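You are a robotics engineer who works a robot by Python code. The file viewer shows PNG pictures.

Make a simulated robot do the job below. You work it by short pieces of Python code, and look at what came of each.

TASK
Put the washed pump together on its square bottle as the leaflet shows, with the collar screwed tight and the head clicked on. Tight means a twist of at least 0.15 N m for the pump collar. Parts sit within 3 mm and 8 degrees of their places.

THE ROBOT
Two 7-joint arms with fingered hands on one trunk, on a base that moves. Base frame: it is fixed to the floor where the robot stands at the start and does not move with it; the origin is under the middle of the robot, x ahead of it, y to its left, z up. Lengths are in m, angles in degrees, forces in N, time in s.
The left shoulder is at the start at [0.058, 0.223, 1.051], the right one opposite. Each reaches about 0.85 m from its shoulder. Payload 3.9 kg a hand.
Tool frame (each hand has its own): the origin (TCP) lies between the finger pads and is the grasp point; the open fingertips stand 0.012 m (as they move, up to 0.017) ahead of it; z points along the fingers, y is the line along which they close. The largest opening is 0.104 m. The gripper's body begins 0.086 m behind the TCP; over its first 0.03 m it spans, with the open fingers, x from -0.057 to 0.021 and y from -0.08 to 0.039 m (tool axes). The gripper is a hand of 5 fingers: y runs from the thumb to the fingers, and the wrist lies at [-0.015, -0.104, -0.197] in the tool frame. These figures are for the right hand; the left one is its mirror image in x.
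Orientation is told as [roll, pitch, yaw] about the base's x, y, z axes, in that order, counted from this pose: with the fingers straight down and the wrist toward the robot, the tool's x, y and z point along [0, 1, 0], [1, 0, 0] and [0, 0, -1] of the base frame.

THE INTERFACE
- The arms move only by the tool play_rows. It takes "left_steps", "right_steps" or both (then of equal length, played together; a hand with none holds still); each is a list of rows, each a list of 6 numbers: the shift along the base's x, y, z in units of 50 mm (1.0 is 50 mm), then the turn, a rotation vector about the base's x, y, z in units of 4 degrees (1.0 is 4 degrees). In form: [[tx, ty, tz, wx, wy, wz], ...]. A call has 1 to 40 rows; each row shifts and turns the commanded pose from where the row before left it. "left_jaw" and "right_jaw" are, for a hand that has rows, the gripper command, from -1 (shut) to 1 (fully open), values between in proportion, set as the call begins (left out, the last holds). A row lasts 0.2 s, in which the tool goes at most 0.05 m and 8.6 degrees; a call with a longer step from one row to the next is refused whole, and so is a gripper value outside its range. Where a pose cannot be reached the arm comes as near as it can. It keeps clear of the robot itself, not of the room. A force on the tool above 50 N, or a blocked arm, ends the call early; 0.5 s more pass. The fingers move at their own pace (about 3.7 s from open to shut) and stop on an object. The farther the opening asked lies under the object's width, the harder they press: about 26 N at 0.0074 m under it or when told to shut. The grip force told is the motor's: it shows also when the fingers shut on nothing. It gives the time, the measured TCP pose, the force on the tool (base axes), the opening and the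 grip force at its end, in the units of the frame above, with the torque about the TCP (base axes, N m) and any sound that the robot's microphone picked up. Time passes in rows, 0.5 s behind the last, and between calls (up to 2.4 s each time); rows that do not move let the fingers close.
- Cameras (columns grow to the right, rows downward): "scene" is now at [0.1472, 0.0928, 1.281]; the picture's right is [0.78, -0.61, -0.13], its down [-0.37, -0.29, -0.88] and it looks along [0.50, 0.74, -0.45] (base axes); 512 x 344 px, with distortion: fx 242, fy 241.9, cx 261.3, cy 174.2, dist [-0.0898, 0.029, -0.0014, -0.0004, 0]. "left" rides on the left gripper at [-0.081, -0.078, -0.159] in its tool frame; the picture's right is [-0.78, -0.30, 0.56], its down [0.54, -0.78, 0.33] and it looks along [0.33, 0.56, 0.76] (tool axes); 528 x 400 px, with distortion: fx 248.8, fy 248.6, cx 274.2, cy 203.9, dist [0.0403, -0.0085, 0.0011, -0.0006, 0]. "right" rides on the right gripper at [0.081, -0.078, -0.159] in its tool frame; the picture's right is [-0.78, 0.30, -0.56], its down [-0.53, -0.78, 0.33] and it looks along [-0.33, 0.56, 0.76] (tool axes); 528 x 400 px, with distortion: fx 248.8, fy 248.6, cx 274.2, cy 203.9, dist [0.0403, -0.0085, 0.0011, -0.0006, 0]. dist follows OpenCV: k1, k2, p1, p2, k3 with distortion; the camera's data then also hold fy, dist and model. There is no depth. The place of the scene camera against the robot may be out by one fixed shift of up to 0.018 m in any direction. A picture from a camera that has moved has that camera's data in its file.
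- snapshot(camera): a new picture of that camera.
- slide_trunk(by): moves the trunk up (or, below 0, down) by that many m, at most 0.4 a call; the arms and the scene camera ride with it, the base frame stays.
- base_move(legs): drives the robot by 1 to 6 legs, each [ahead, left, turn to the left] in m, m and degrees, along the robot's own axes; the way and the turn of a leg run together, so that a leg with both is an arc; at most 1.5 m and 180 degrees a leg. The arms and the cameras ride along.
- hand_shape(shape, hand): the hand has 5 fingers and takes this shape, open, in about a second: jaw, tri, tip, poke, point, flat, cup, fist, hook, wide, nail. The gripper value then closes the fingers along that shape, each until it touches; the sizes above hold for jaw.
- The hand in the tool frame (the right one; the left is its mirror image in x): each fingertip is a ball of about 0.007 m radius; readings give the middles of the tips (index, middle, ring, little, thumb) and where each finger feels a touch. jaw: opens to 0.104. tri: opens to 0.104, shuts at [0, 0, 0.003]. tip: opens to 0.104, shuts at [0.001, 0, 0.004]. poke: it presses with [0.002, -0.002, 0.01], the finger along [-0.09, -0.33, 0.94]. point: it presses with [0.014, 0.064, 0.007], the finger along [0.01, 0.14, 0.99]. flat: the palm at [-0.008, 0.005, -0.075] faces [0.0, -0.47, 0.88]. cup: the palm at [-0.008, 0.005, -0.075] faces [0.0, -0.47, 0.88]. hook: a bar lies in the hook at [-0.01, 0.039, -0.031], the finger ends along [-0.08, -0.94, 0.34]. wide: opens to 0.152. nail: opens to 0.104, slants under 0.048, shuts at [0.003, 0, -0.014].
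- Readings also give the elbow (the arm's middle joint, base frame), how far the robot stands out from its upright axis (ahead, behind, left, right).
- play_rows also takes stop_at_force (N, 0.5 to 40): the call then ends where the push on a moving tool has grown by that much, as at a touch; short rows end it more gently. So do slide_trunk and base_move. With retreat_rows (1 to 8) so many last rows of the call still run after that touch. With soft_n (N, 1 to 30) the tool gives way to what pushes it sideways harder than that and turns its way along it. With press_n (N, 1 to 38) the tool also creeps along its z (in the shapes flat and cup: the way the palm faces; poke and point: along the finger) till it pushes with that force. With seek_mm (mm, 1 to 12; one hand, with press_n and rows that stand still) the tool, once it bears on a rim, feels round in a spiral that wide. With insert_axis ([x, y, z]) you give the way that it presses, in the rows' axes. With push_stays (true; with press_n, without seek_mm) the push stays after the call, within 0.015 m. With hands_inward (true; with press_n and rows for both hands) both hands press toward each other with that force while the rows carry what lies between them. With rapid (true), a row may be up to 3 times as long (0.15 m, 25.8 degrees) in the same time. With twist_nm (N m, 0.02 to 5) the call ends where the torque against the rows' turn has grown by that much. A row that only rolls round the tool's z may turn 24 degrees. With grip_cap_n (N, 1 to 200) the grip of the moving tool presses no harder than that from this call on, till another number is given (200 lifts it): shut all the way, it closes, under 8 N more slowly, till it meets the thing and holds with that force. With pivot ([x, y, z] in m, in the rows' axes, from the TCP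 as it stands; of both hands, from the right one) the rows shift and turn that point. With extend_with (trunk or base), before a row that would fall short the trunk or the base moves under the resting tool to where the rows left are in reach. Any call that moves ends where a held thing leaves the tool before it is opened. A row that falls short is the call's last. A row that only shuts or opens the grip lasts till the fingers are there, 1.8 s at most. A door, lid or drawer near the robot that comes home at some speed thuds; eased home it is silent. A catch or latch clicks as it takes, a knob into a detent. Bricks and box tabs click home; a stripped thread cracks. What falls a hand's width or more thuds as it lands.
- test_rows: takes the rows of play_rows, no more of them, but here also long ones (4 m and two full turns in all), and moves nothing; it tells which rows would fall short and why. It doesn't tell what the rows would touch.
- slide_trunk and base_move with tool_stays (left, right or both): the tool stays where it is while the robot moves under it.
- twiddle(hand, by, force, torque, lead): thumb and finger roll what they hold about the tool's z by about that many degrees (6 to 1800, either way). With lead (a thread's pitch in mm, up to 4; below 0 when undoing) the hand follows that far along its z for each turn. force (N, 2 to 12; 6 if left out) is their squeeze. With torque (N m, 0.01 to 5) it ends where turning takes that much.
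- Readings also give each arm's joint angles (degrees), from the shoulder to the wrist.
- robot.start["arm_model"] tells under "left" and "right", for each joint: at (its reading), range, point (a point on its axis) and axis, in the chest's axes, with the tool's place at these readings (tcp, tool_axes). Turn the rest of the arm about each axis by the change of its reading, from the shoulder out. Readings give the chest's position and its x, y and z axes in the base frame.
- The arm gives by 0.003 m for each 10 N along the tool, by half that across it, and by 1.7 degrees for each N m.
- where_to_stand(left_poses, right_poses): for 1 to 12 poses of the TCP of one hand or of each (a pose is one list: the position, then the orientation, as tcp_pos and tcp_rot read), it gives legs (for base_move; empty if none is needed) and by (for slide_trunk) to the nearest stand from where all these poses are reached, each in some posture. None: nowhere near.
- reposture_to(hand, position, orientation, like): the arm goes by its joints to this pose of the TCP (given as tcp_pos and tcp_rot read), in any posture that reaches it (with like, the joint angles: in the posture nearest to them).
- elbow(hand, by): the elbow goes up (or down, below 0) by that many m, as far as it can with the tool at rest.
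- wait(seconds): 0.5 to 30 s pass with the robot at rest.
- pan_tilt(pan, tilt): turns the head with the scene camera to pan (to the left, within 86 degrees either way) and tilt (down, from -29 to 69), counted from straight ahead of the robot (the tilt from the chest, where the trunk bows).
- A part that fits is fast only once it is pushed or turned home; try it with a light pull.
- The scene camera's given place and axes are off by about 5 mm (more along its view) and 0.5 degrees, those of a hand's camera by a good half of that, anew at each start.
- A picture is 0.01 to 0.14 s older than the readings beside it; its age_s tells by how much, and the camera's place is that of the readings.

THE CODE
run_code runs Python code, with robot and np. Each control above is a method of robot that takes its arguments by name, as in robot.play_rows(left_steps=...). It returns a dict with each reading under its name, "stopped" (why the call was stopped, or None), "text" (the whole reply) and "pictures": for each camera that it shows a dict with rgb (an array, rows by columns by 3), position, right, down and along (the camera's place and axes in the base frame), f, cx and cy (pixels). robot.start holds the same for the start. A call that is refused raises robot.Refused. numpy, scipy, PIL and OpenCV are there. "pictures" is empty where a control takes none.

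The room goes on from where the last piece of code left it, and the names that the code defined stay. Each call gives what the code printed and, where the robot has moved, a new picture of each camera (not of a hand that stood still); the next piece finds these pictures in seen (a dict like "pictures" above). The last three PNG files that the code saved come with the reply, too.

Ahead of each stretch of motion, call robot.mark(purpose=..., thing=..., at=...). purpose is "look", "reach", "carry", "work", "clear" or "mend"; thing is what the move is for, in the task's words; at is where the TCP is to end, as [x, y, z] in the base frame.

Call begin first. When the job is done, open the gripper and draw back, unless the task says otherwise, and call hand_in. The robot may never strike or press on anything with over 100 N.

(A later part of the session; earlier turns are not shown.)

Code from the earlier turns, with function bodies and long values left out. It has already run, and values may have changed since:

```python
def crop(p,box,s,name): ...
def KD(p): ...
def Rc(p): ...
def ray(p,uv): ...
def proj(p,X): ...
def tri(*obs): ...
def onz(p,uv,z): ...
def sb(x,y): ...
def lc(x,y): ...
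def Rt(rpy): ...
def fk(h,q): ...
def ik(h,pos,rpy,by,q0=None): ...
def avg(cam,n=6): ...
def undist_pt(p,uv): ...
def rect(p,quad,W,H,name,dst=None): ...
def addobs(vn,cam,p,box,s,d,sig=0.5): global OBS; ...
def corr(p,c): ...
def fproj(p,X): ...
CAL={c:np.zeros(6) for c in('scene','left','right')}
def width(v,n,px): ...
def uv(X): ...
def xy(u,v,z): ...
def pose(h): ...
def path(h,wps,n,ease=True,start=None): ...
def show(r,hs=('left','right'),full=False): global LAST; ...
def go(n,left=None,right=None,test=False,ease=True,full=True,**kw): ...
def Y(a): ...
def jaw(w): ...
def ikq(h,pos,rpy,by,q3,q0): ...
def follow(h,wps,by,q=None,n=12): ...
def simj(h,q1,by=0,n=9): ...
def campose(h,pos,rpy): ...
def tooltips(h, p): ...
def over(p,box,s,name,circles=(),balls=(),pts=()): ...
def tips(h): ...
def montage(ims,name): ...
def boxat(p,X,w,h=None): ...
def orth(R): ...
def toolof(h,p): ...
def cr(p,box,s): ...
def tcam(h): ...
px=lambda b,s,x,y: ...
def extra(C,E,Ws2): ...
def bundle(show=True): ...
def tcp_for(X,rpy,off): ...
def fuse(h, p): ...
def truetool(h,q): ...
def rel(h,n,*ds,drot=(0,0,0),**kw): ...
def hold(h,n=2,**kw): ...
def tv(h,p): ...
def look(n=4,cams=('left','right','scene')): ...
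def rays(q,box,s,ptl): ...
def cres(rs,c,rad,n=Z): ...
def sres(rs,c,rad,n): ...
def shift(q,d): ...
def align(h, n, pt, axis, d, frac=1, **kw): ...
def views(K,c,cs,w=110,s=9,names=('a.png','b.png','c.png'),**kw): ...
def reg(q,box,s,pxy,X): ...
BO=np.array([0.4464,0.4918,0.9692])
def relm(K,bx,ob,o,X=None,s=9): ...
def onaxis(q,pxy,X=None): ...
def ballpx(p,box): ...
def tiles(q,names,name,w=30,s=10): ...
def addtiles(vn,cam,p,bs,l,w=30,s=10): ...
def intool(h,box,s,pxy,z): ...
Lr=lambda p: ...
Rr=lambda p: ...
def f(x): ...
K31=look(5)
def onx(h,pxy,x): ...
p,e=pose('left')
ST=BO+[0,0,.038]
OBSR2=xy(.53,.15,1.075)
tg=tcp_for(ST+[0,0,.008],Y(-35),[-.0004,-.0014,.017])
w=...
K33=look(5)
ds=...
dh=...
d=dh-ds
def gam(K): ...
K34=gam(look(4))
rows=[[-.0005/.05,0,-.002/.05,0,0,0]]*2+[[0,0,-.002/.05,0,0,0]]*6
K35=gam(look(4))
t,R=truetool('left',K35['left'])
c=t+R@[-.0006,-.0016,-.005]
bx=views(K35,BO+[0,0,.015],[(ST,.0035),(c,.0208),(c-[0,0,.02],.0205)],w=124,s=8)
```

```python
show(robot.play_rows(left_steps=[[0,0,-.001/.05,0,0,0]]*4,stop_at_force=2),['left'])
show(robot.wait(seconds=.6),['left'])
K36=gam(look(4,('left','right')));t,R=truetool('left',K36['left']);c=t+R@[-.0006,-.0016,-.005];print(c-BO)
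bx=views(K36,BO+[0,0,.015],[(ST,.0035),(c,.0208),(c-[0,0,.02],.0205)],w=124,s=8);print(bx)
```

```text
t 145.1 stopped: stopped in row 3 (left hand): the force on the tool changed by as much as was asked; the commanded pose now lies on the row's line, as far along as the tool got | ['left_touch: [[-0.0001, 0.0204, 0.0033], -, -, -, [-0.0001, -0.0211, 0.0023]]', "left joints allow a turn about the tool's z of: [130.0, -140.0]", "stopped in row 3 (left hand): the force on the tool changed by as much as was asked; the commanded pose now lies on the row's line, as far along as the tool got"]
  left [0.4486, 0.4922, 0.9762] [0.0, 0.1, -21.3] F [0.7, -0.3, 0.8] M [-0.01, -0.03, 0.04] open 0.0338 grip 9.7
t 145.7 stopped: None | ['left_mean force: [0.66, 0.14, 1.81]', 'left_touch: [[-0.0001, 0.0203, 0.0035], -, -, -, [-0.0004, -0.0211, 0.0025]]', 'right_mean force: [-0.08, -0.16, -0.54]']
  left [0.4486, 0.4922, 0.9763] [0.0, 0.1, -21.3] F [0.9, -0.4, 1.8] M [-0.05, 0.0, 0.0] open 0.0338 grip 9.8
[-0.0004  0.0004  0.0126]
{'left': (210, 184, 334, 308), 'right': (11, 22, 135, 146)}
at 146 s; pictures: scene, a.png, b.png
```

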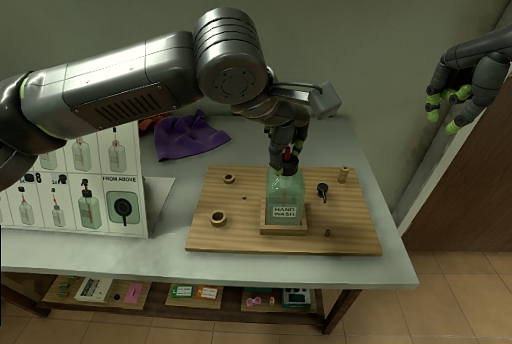

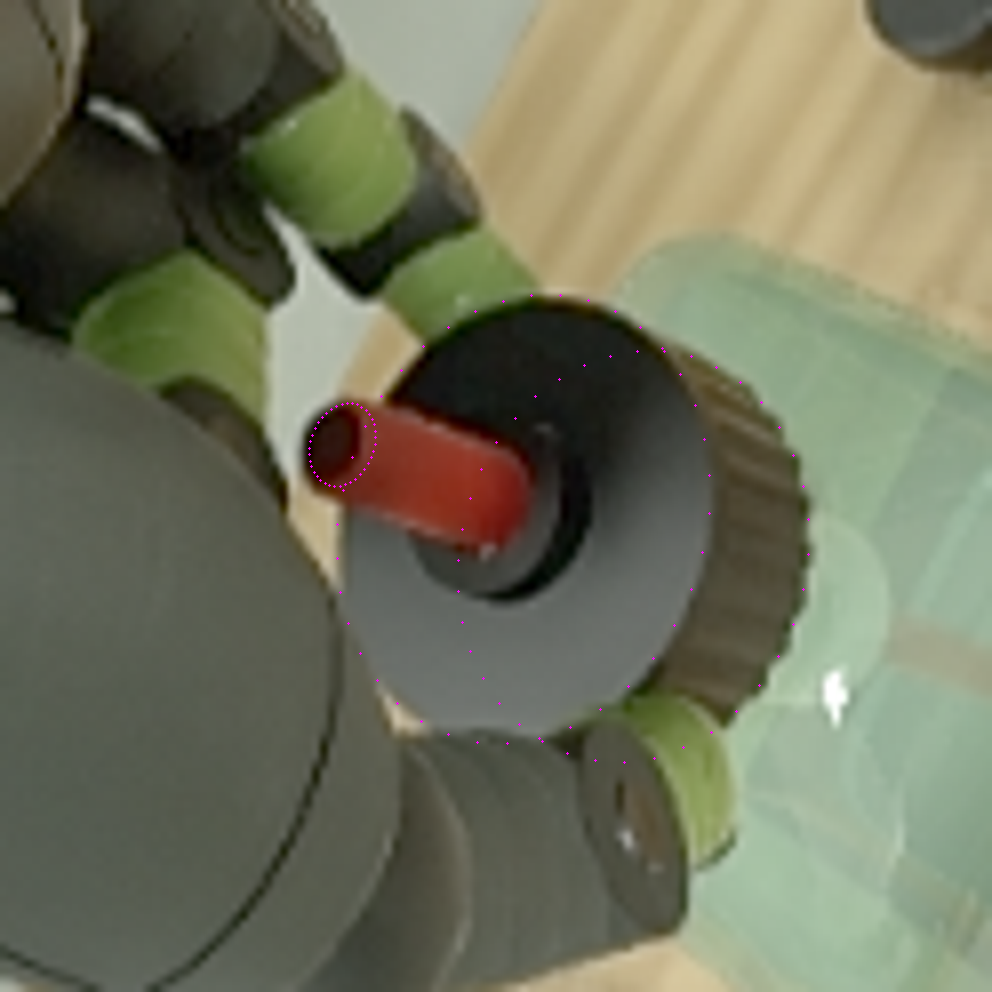

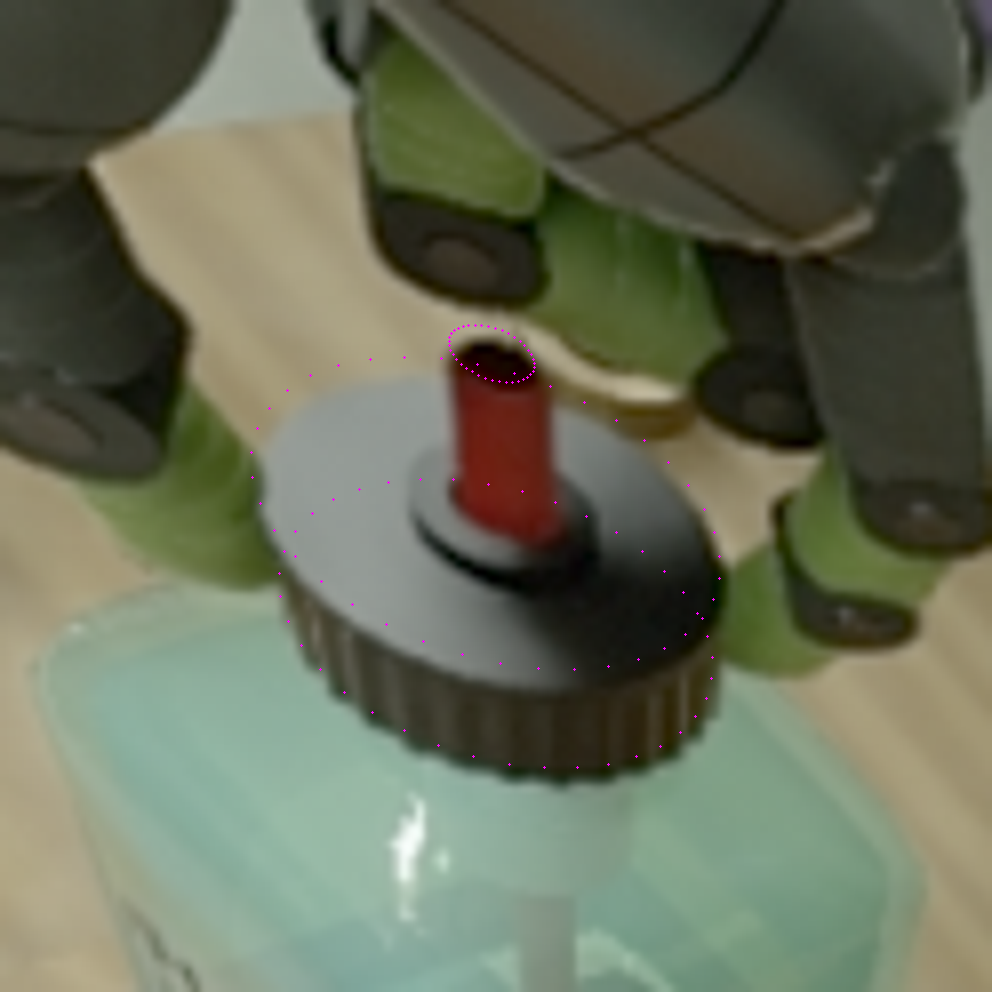

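```python
robot.mark(purpose="work",thing="pump collar",at=pose('left')[0].tolist())
def turnrows(a,n,dz=0):
    t=np.linspace(0,1,n+1);t=.6*t+.4*(1-np.cos(np.pi*t))/2
    return [[0,0,float(dz*k/.05),0,0,float(a*k/4)] for k in np.diff(t)]
piv=(R@[-.0006,-.0016,0]).round(5).tolist()
print(robot.test_rows(left_steps=turnrows(-95,12))['text'])
show(robot.play_rows(left_steps=turnrows(-95,12),press_n=3,twist_nm=.12,pivot=piv),['left'],True)
K37=gam(look(4));t,R=truetool('left',K37['left']);c=t+R@[-.0006,-.0016,-.005];print(c-BO)
bx=views(K37,BO+[0,0,.015],[(ST,.0035),(c,.0208),(c-[0,0,.02],.0205)],w=124,s=8);print(bx)
```

```text
every row is in reach
left fingertips at the last pose, as now bent (base frame): [[0.437, 0.47, 0.972], [0.457, 0.489, 1.035], [0.472, 0.484, 1.042], [0.483, 0.479, 1.046], [0.46, 0.515, 0.973]]
t 148.6 stopped: None | ['left_touch: [[-0.0004, 0.0189, 0.0043], -, -, -, [0.0, -0.0219, 0.0025]]', "left joints allow a turn about the tool's z of: [30.0, -230.0]"]
  left [0.4461, 0.4888, 0.9758] [0.1, -0.7, -116.6] F [1.8, 1.2, 3.5] M [0.02, -0.03, 0.01] open 0.0352 grip 10.0
    q [100.0, 9.4, -64.9, 63.0, 115.9, -101.2, -68.0] elbow uv [0.4344 0.6496 1.0613] tips [[0.0, 0.0236, 0.0048], [0.0094, -0.0026, -0.0595], [0.024, -0.004, -0.0661], [0.037, -0.0047, -0.0698], [0.0004, -0.028, 0.0033]]
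[-0.0008 -0.0002  0.0113]
{'left': (208, 185, 332, 309), 'right': (11, 22, 135, 146), 'scene': (244, 115, 330, 201)}
at 149 s; pictures: scene, left, a.png, b.png, c.png
```

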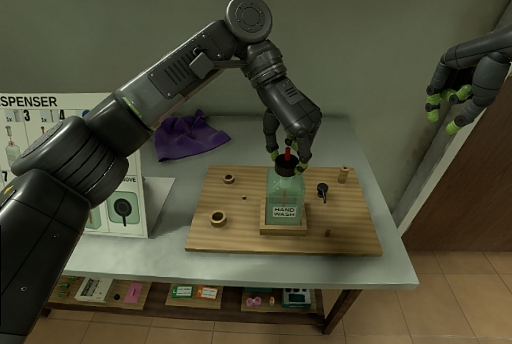

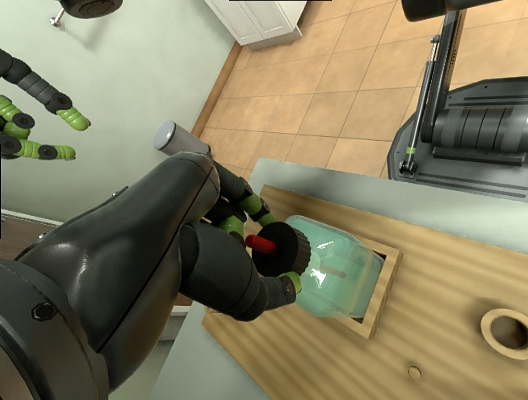

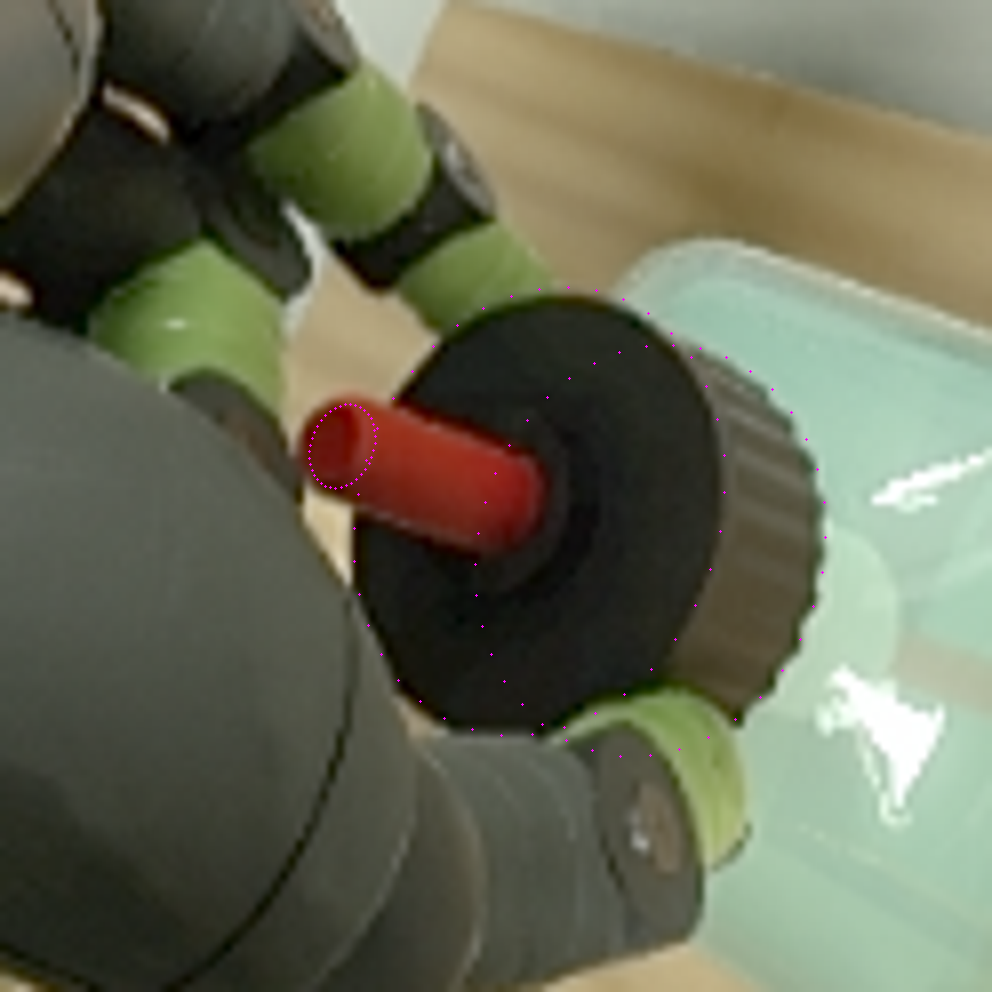

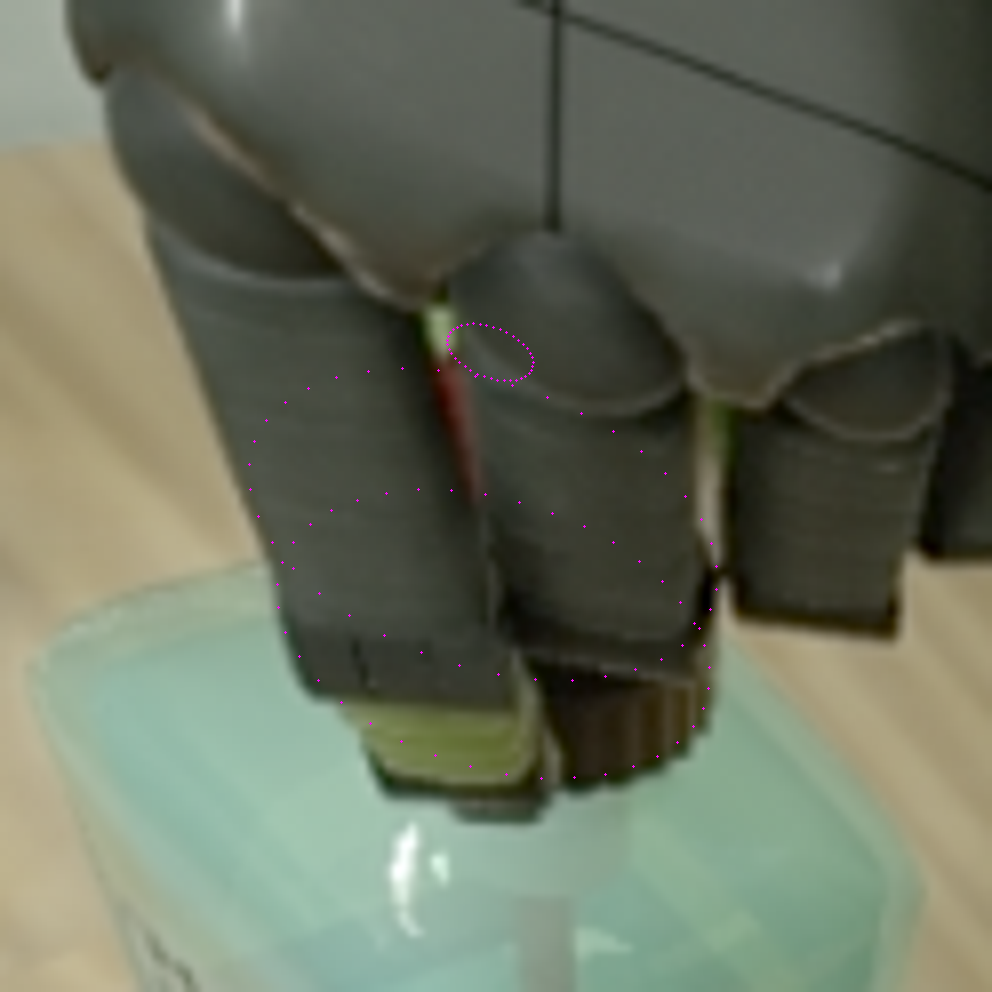

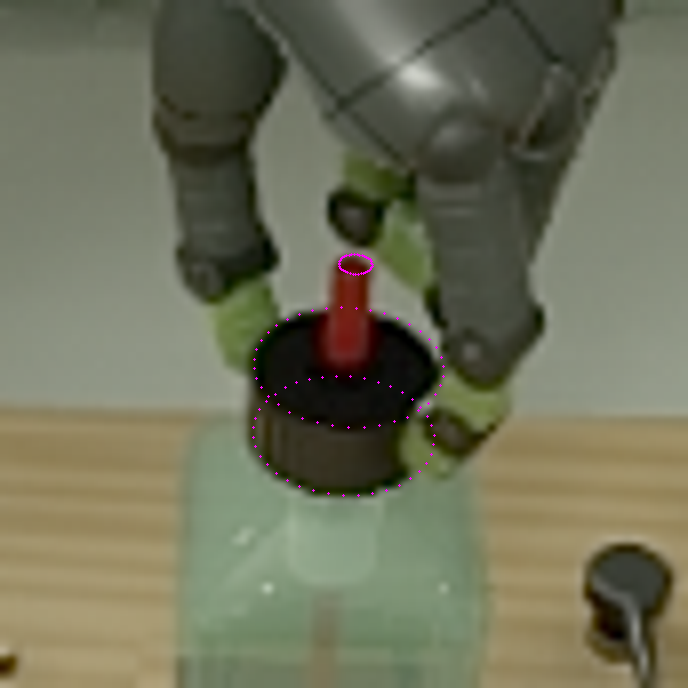

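```python
AX=BO+[-.0006,-.0001,0]
p,e=pose('left');PARK=xy(.56,.045,1.02)
robot.mark(purpose="work",thing="pump collar",at=(AX+[0,0,.006]).tolist())
L=[[0]*6]*2+path('left',[(p+[0,0,.012],e+[0,0,3]),(AX+[0,0,.034],Y(-85))],8)
Rr_=path('right',[(PARK,Y(10))],10)
print(robot.test_rows(left_steps=L,right_steps=Rr_)['text'].split('\n')[0])
show(robot.play_rows(left_steps=L,right_steps=Rr_,left_jaw=jaw(.085),right_jaw=jaw(.04)))
show(robot.hand_shape(shape='tri',hand='left'),['left'])
w=[(AX+[0,0,.03],Y(-40)),(AX+[0,0,.0055],Y(45))]
go(15,left=w,test=True)
```

```text
every row is in reach
Traceback (most recent call last):
  File "code61", line 8, in <module>
    show(robot.play_rows(left_steps=L,right_steps=Rr_,left_jaw=jaw(.085),right_jaw=jaw(.04)))
         ~~~~~~~~~~~~~~~^^^^^^^^^^^^^^^^^^^^^^^^^^^^^^^^^^^^^^^^^^^^^^^^^^^^^^^^^^^^^^^^^^^^
Refused: row 7 steps farther than a row can; nothing moved
at 149 s; pictures: scene
```

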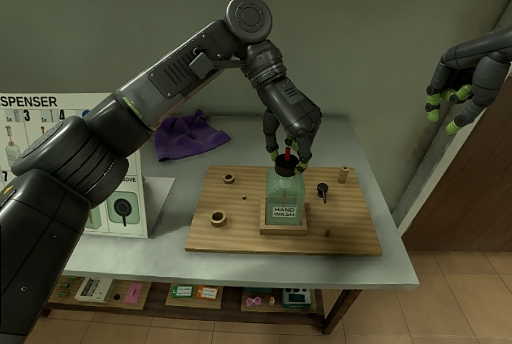

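```python
L=[[0]*6]*2+path('left',[(p+[0,0,.012],e+[0,0,3]),(AX+[0,0,.034],Y(-85))],10)
Rr_=path('right',[(PARK,Y(10))],12)
show(robot.play_rows(left_steps=L,right_steps=Rr_,left_jaw=jaw(.085),right_jaw=jaw(.04)))
show(robot.hand_shape(shape='tri',hand='left'),['left'])
w=[(AX+[0,0,.03],Y(-40)),(AX+[0,0,.0055],Y(45))]
tx=robot.test_rows(left_steps=path('left',w,17,ease=False))['text'];print(tx)
if tx.startswith('every'):
    go(17,left=w,ease=False,left_jaw=jaw(.052));show(robot.wait(seconds=.5),[])
K38=gam(look(4,('left','scene')));t,R=truetool('left',K38['left']);c=AX+[0,0,.0105];print((c-t)@R)
bx=views(K38,BO+[0,0,.015],[(ST,.0035),(c,.0208),(c-[0,0,.02],.0205)],w=124,s=8,balls=[(x,.007) for x in tips('left')]);print(bx)
```

```text
t 151.5 stopped: None | ["left joints allow a turn about the tool's z of: [70.0, -180.0]", "right joints allow a turn about the tool's z of: [150.0, -10.0]"]
  left [0.4444, 0.4951, 1.0001] [-0.3, 0.7, -71.2] F [-0.9, -0.1, -0.6] M [0.01, -0.01, 0.03] open 0.0861 grip 0.1
  right [0.5344, 0.1787, 1.0218] [0.2, 0.0, 23.9] F [-0.3, -0.1, 0.6] M [0.0, -0.02, -0.02] open 0.0365 grip 0.0
t 152.4 stopped: None | []
  left [0.4442, 0.4948, 1.0005] [-0.3, 0.7, -71.4] F [-0.6, -0.5, 0.3] M [-0.02, 0.02, -0.01] open 0.1013 grip 0.0
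every row is in reach
left fingertips at the last pose, as now bent (base frame): [[0.484, 0.535, 0.973], [0.468, 0.541, 0.972], [0.422, 0.496, 1.031], [0.412, 0.501, 1.038], [0.416, 0.439, 0.973]]
t 156.3 stopped: None | ["left joints allow a turn about the tool's z of: [210.0, -60.0]"]
  left [0.4469, 0.4896, 0.9767] [0.1, 0.0, 59.2] F [0.0, 0.6, -0.1] M [0.0, 0.0, -0.04] open 0.0512 grip 0.1
    q [128.8, 1.4, -101.4, 87.1, 89.8, -103.9, 124.3] elbow uv [0.3966 0.6033 1.2047] tips [[-0.0083, 0.0324, 0.0043], [0.0082, 0.0333, 0.0049], [0.0255, -0.0073, -0.0549], [0.0373, -0.0076, -0.0621], [0.0002, -0.0342, 0.0032]]
t 156.8 stopped: None | ['left_mean force: [-0.04, -0.05, 0.1]', 'right_mean force: [-0.46, -0.08, 0.05]']
[ 0.0013  0.0009 -0.0033]
{'left': (207, 182, 331, 306), 'scene': (244, 115, 330, 201)}
at 157 s; pictures: scene, right, left, a.png, c.png
```

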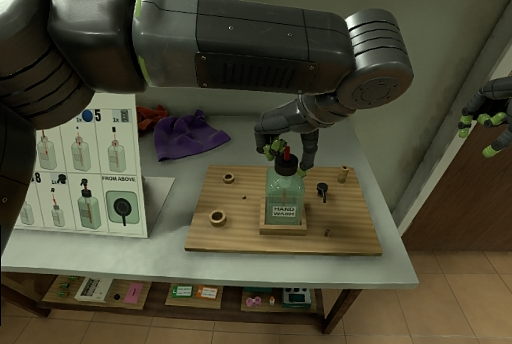

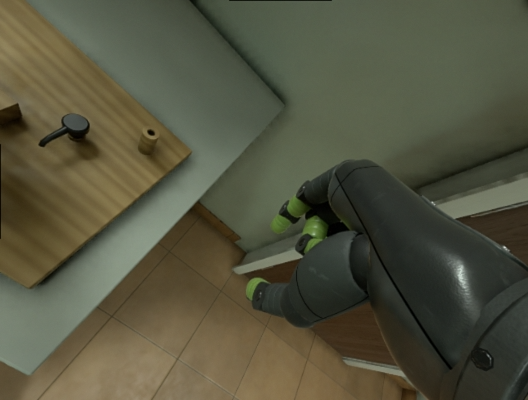

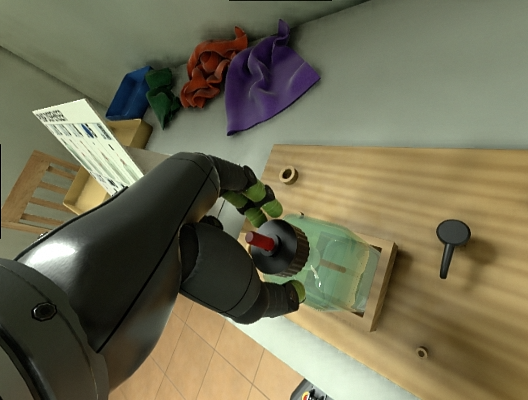

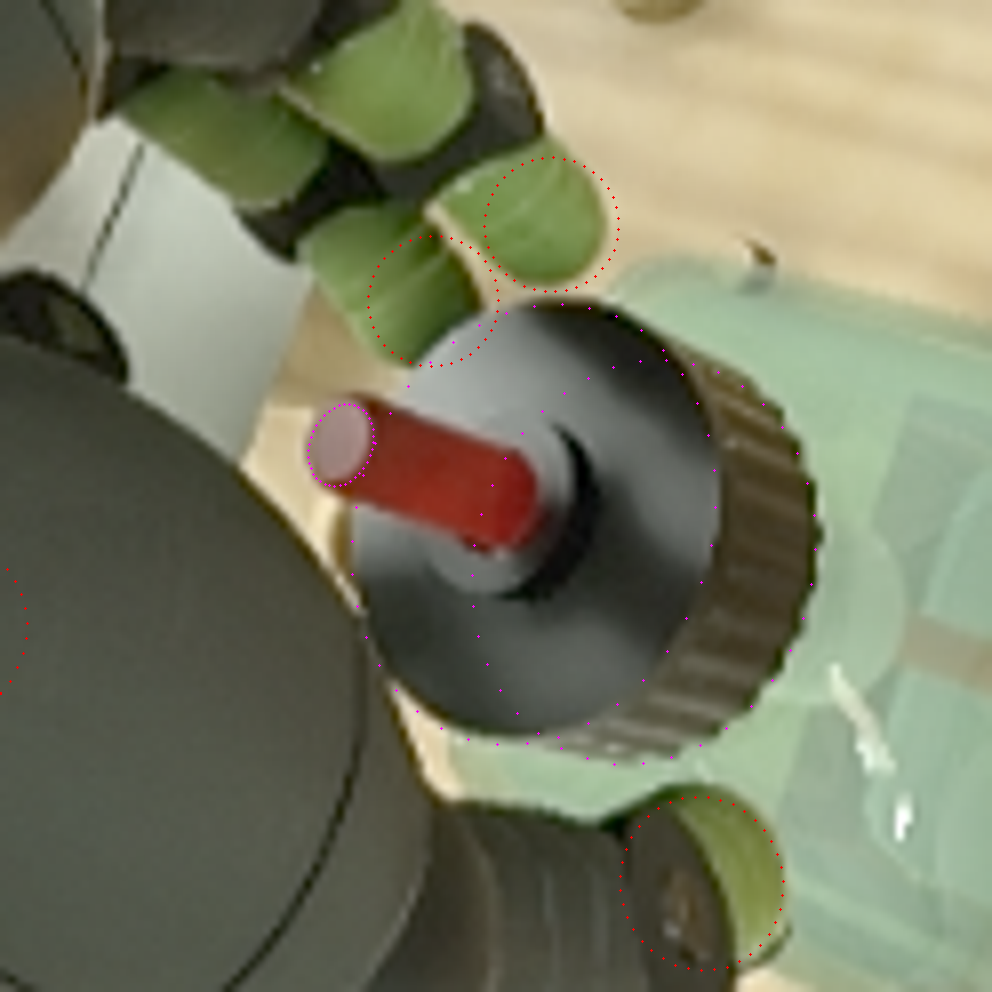

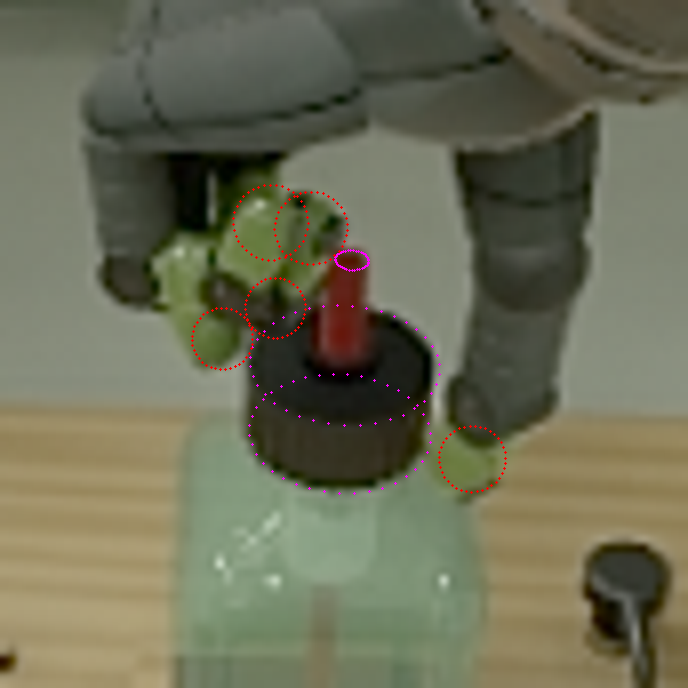

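```python
rel('left',3,R@[.0006,.0003,.0012],ease=False,left_jaw=-1,grip_cap_n=12)
def stroke(a,n,tw=.12,off=(0,.0003,0),**kw):
    R=Rt(pose('left')[1])
    return show(robot.play_rows(left_steps=turnrows(a,n),press_n=3,twist_nm=tw,pivot=(R@off).round(5).tolist(),**kw),['left'],True)
def chk(h,cams=('left','scene')):
    K=gam(look(4,cams));t,R=truetool('left',K['left']);c=AX+[0,0,h];print('collar in tool',(c-t)@R,'tcp z',t[2])
    cs=[(AX+[0,0,.0378],.0035),(c,.0208),(c+[0,0,.0045],.0045),(c-[0,0,.02],.0205)]
    montage([over(K['left'],boxat(K['left'],BO+[0,0,.012],100),8,None,circles=cs),over(K['scene'],(258,130,318,190),13,None,circles=cs)],'a.png');return K
stroke(-175,22)
K39=chk(.0085)
```

```text
t 158.6 stopped: None | ['left_touch: [[-0.0076, 0.0199, 0.004], [0.0078, 0.021, 0.0029], -, -, [0.0, -0.0201, 0.0037]]', "left joints allow a turn about the tool's z of: [210.0, -60.0]"]
  left [0.4461, 0.4909, 0.9758] [0.1, 0.0, 59.0] F [0.3, -0.7, 2.1] M [-0.03, 0.0, -0.03] open 0.035 grip 12.0
    q [128.6, 1.4, -101.4, 87.2, 89.6, -103.8, 124.2] elbow uv [0.3974 0.6033 1.2049] tips [[-0.0088, 0.0235, 0.0043], [0.0088, 0.0252, 0.0031], [0.0244, -0.0072, -0.0626], [0.0359, -0.0076, -0.0686], [-0.0013, -0.0253, 0.0032]]
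t 163.5 stopped: None | ['left_touch: [[-0.0074, 0.0189, 0.0045], [0.0075, 0.0206, 0.0031], -, -, [0.0007, -0.0203, 0.0032]]', "left joints allow a turn about the tool's z of: [40.0, -230.0]"]
  left [0.4486, 0.4922, 0.9726] [0.2, -0.2, -116.2] F [-0.2, 2.3, 3.1] M [0.07, 0.02, 0.02] open 0.0351 grip 12.3
    q [102.9, 10.8, -70.8, 63.1, 120.3, -98.0, -69.5] elbow uv [0.4321 0.6582 1.0747] tips [[-0.0088, 0.0235, 0.0043], [0.0088, 0.0252, 0.0031], [0.0239, -0.0042, -0.0645], [0.0362, -0.0061, -0.0695], [-0.0013, -0.0253, 0.0032]]
collar in tool [-0.0007  0.0013 -0.0048] tcp z 0.9729477782083105
at 164 s; pictures: scene, left, a.png
```

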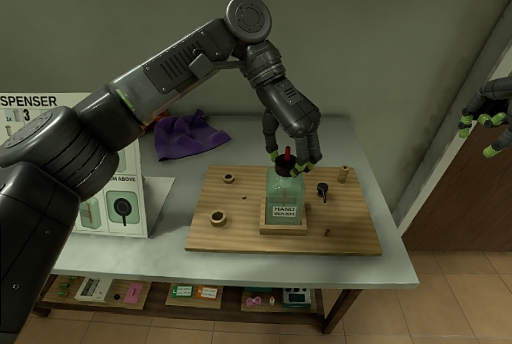

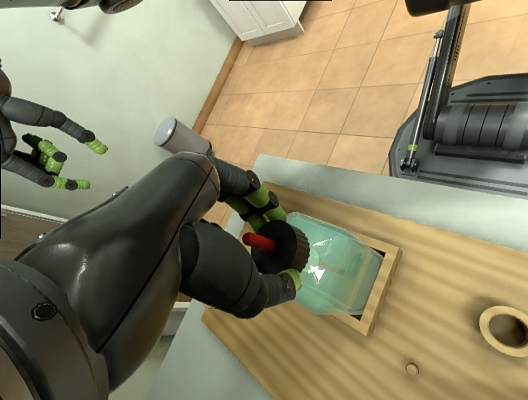

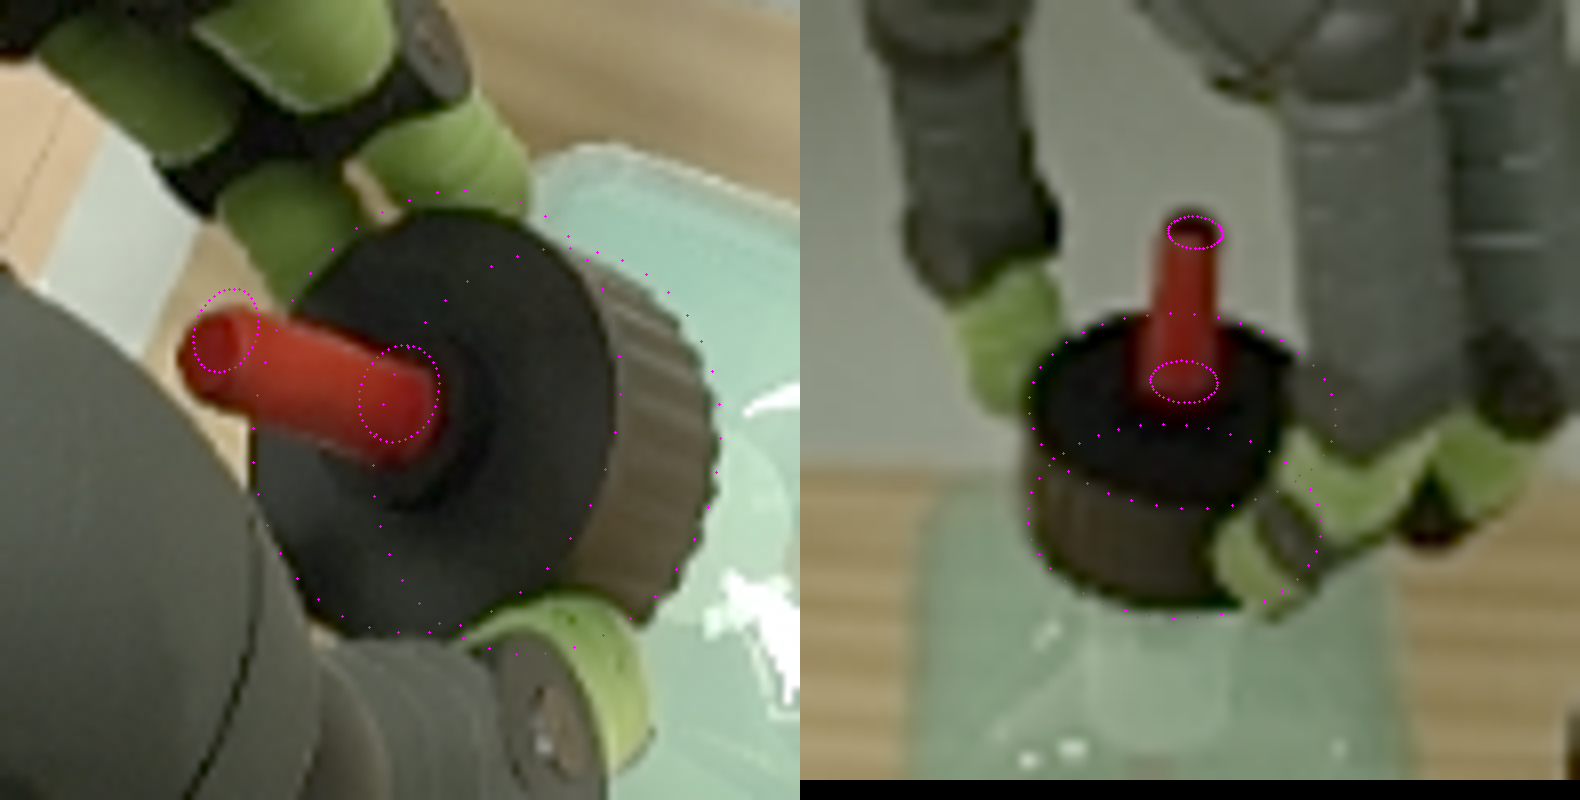

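```python
def back(a,n):
    rows=[[0]*6,[0]*6,[0,0,.001/.05,0,0,0]]+turnrows(a,n)
    return show(robot.play_rows(left_steps=rows,left_jaw=jaw(.052)),['left'])
def regrip(h,cap=12):
    p=fuse('left',avg('left',1));t,R=truetool('left',corr(p,CAL['left']));d=AX+[0,0,h]-(t+R@[0,.0003,-.0048]);print('correction',d)
    assert np.abs(d).max()<.005
    return rel('left',3,d*.6,ease=False,left_jaw=-1,grip_cap_n=cap,full=False)
back(175,14);regrip(.0085);stroke(-175,22)
K40=chk(.0065)
```

```text
t 168.2 stopped: None | ["left joints allow a turn about the tool's z of: [210.0, -60.0]"]
  left [0.4471, 0.4913, 0.9731] [0.2, -0.3, 59.3] F [0.1, -0.1, 0.4] M [0.01, -0.01, 0.01] open 0.0527 grip 0.0
correction [-0.0008 -0.0005  0.    ]
t 170.0 stopped: None | ['left_touch: [[-0.008, 0.02, 0.0038], [0.0079, 0.0198, 0.0034], -, -, [-0.0004, -0.0208, 0.003]]', "left joints allow a turn about the tool's z of: [210.0, -60.0]"]
  left [0.4473, 0.491, 0.9731] [0.1, -0.3, 59.0] F [0.1, -0.3, 0.2] M [0.01, -0.02, -0.01] open 0.0363 grip 11.6
t 174.8 stopped: None | ['left_touch: [[-0.0071, 0.0195, 0.0036], [0.0079, 0.0199, 0.0035], -, -, [0.0008, -0.0215, 0.0033]]', "left joints allow a turn about the tool's z of: [40.0, -240.0]"]
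  left [0.4463, 0.4923, 0.9712] [0.2, -0.7, -115.9] F [1.2, -1.5, 2.8] M [0.01, 0.01, 0.03] open 0.0362 grip 12.1
    q [102.2, 11.3, -70.9, 63.7, 120.4, -97.4, -69.5] elbow uv [0.4319 0.6607 1.0738] tips [[-0.0093, 0.0238, 0.004], [0.0089, 0.024, 0.0031], [0.0251, -0.0037, -0.0654], [0.0373, -0.0047, -0.0711], [0.0009, -0.0261, 0.0028]]
collar in tool [-0.0002  0.0002 -0.0054] tcp z 0.9702657832675445
at 175 s; pictures: scene, a.png
```

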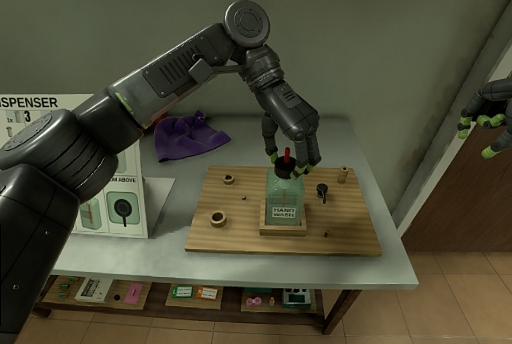

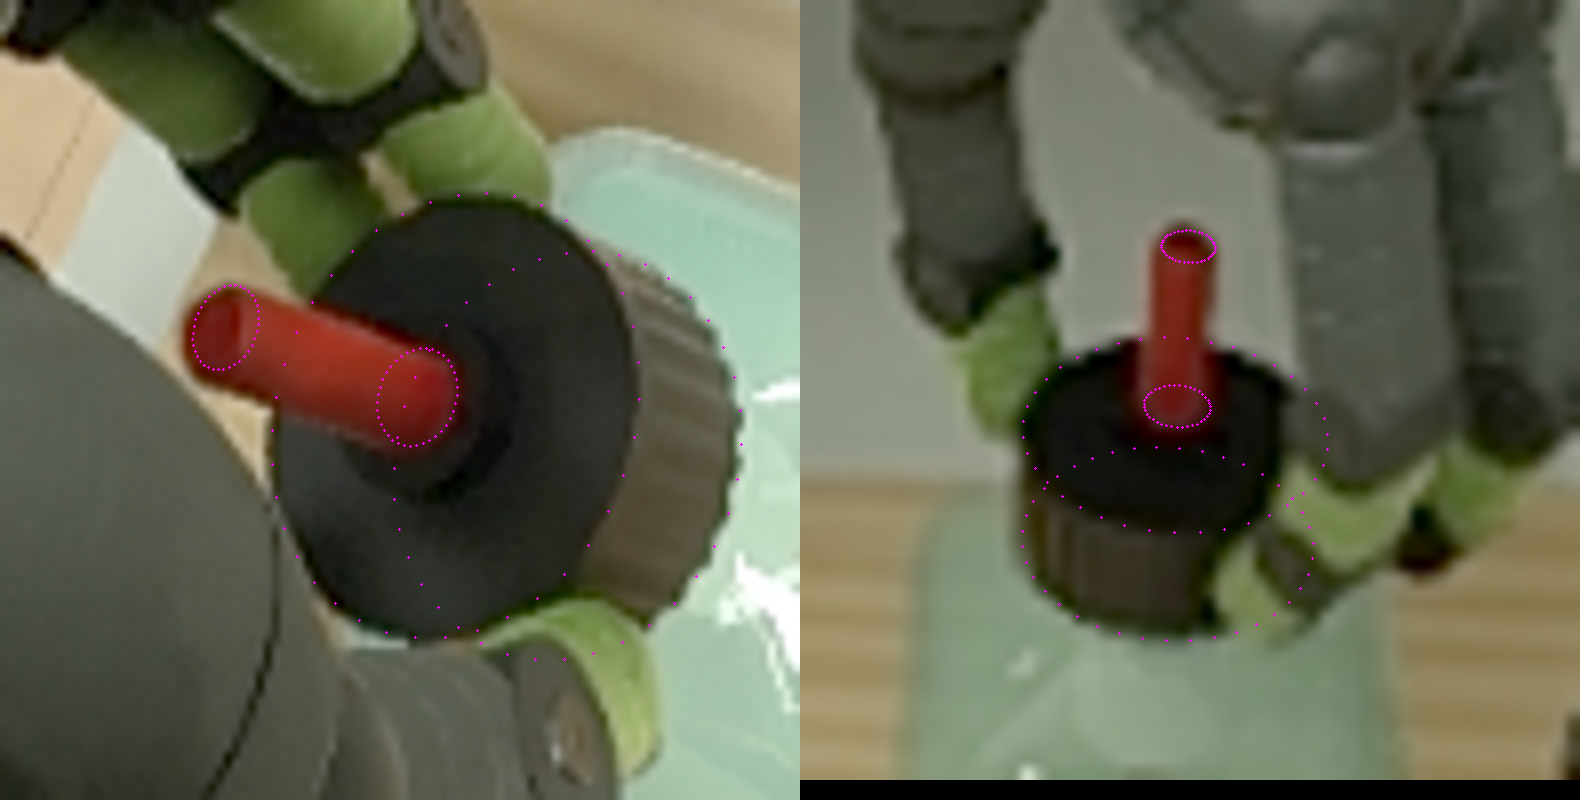

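```python
back(175,14);regrip(.0065);stroke(-175,28)
K41=chk(.0045)
```

```text
t 179.5 stopped: None | ["left joints allow a turn about the tool's z of: [210.0, -60.0]"]
  left [0.4465, 0.4927, 0.9713] [0.2, -0.3, 59.0] F [1.1, 0.5, -0.4] M [0.0, 0.0, -0.04] open 0.0522 grip 0.1
correction [-0.0012 -0.0013 -0.0003]
t 181.4 stopped: None | ['left_touch: [[-0.0083, 0.0197, 0.0038], [0.0066, 0.0189, 0.0025], -, -, [-0.0008, -0.0214, 0.0028]]', "left joints allow a turn about the tool's z of: [210.0, -60.0]"]
  left [0.4446, 0.4924, 0.9685] [0.3, -0.3, 59.0] F [-0.9, 0.4, -0.6] M [-0.03, 0.01, -0.04] open 0.0371 grip 8.5
t 187.5 stopped: None | ['left_touch: [[-0.0083, 0.0195, 0.0038], [0.0087, 0.0184, 0.0027], -, -, [0.0003, -0.0207, 0.0035]]', "left joints allow a turn about the tool's z of: [40.0, -240.0]"]
  left [0.4455, 0.4904, 0.9661] [0.0, -0.3, -116.1] F [3.0, -1.2, 4.3] M [-0.03, 0.04, 0.02] open 0.0359 grip 11.8
    q [102.2, 11.4, -71.4, 64.0, 120.3, -97.2, -69.7] elbow uv [0.4332 0.6596 1.0709] tips [[-0.0093, 0.0246, 0.0044], [0.0091, 0.0227, 0.0035], [0.0245, -0.0041, -0.0656], [0.036, -0.0063, -0.071], [-0.0001, -0.0259, 0.0032]]
collar in tool [ 0.0001 -0.0007 -0.0077] tcp z 0.9660113163923383
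at 188 s; pictures: scene, left, a.png
```

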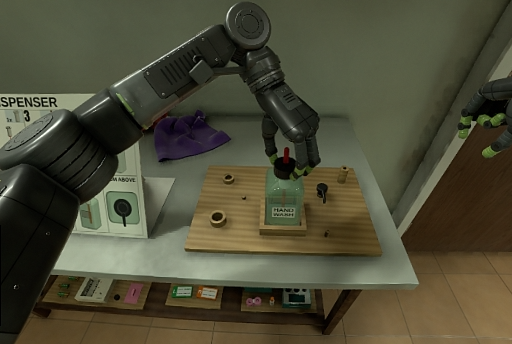

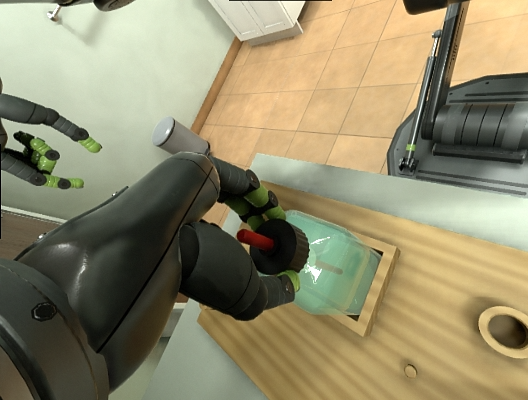

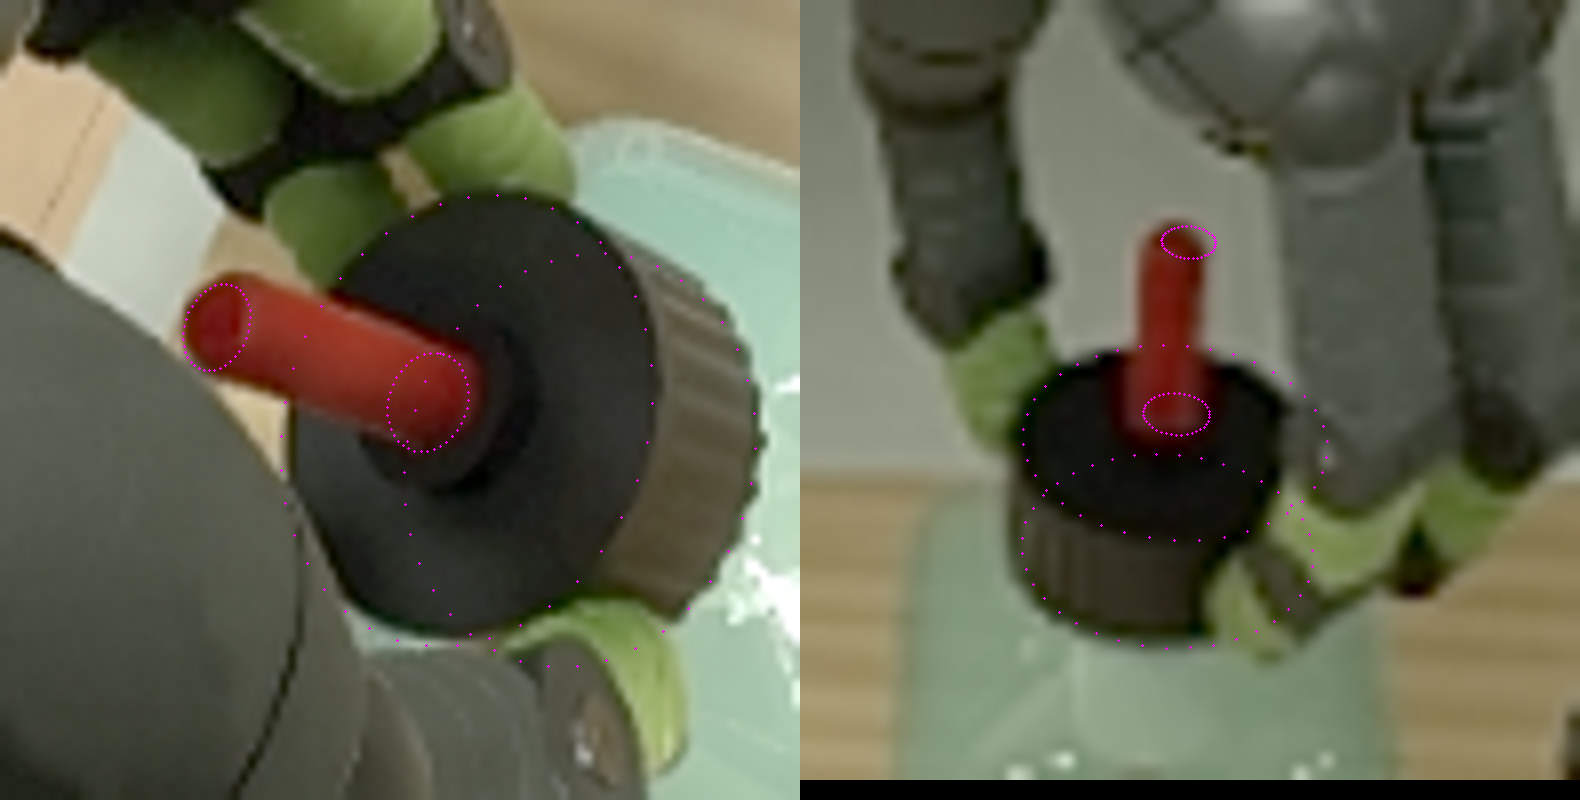

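```python
back(150,12);regrip(.0038,14);stroke(-150,30)
show(robot.wait(seconds=.6),['left'])
K42=chk(.0025)
```

```text
t 192.6 stopped: None | ["left joints allow a turn about the tool's z of: [190.0, -90.0]"]
  left [0.4452, 0.4904, 0.9669] [0.2, -0.1, 33.9] F [0.1, 0.3, -0.5] M [0.01, -0.02, 0.0] open 0.0517 grip 0.1
correction [-0.0005  0.0011  0.0007]
t 194.5 stopped: None | ['left_touch: [[-0.0071, 0.0201, 0.0039], [0.0071, 0.0191, 0.0036], -, -, [-0.0005, -0.0201, 0.0029]]', "left joints allow a turn about the tool's z of: [190.0, -90.0]"]
  left [0.4453, 0.493, 0.9672] [0.2, 0.0, 33.9] F [1.2, -0.9, -0.1] M [0.0, -0.04, 0.0] open 0.0346 grip 12.2
t 199.7 stopped: stopped in row 24 (left hand): the torque grew by the amount asked; the commanded pose is now the measured one | ['left_touch: [[-0.0069, 0.0207, 0.0041], [0.007, 0.0201, 0.0038], -, -, [-0.0014, -0.0194, 0.0024]]', "left joints allow a turn about the tool's z of: [70.0, -210.0]", 'stopped in row 24 (left hand): the torque grew by the amount asked; the commanded pose is now the measured one']
  left [0.4466, 0.494, 0.9662] [0.5, -0.6, -83.5] F [2.4, -1.8, 0.7] M [-0.01, -0.03, 0.12] open 0.0349 grip 14.0
    q [100.7, 21.9, -71.1, 83.1, 110.0, -77.9, -35.0] elbow uv [0.4159 0.7208 1.0655] tips [[-0.0086, 0.0247, 0.0043], [0.0091, 0.0237, 0.0041], [0.0254, -0.0053, -0.0661], [0.037, -0.0046, -0.0708], [-0.0017, -0.0248, 0.0029]]
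t 200.3 stopped: None | ['left_mean force: [1.56, -0.88, 1.15]', 'left_touch: [[-0.0068, 0.0208, 0.0046], [0.0067, 0.0206, 0.0046], -, -, [-0.002, -0.0205, 0.0026]]', 'right_mean force: [-0.09, 0.05, 0.02]']
  left [0.4469, 0.4935, 0.966] [0.4, -0.5, -83.4] F [2.2, -1.0, -0.2] M [-0.05, -0.04, 0.08] open 0.0349 grip 14.3
collar in tool [-0.0008  0.0019 -0.0062] tcp z 0.9654845233067907
at 200 s; pictures: scene, left, a.png
```

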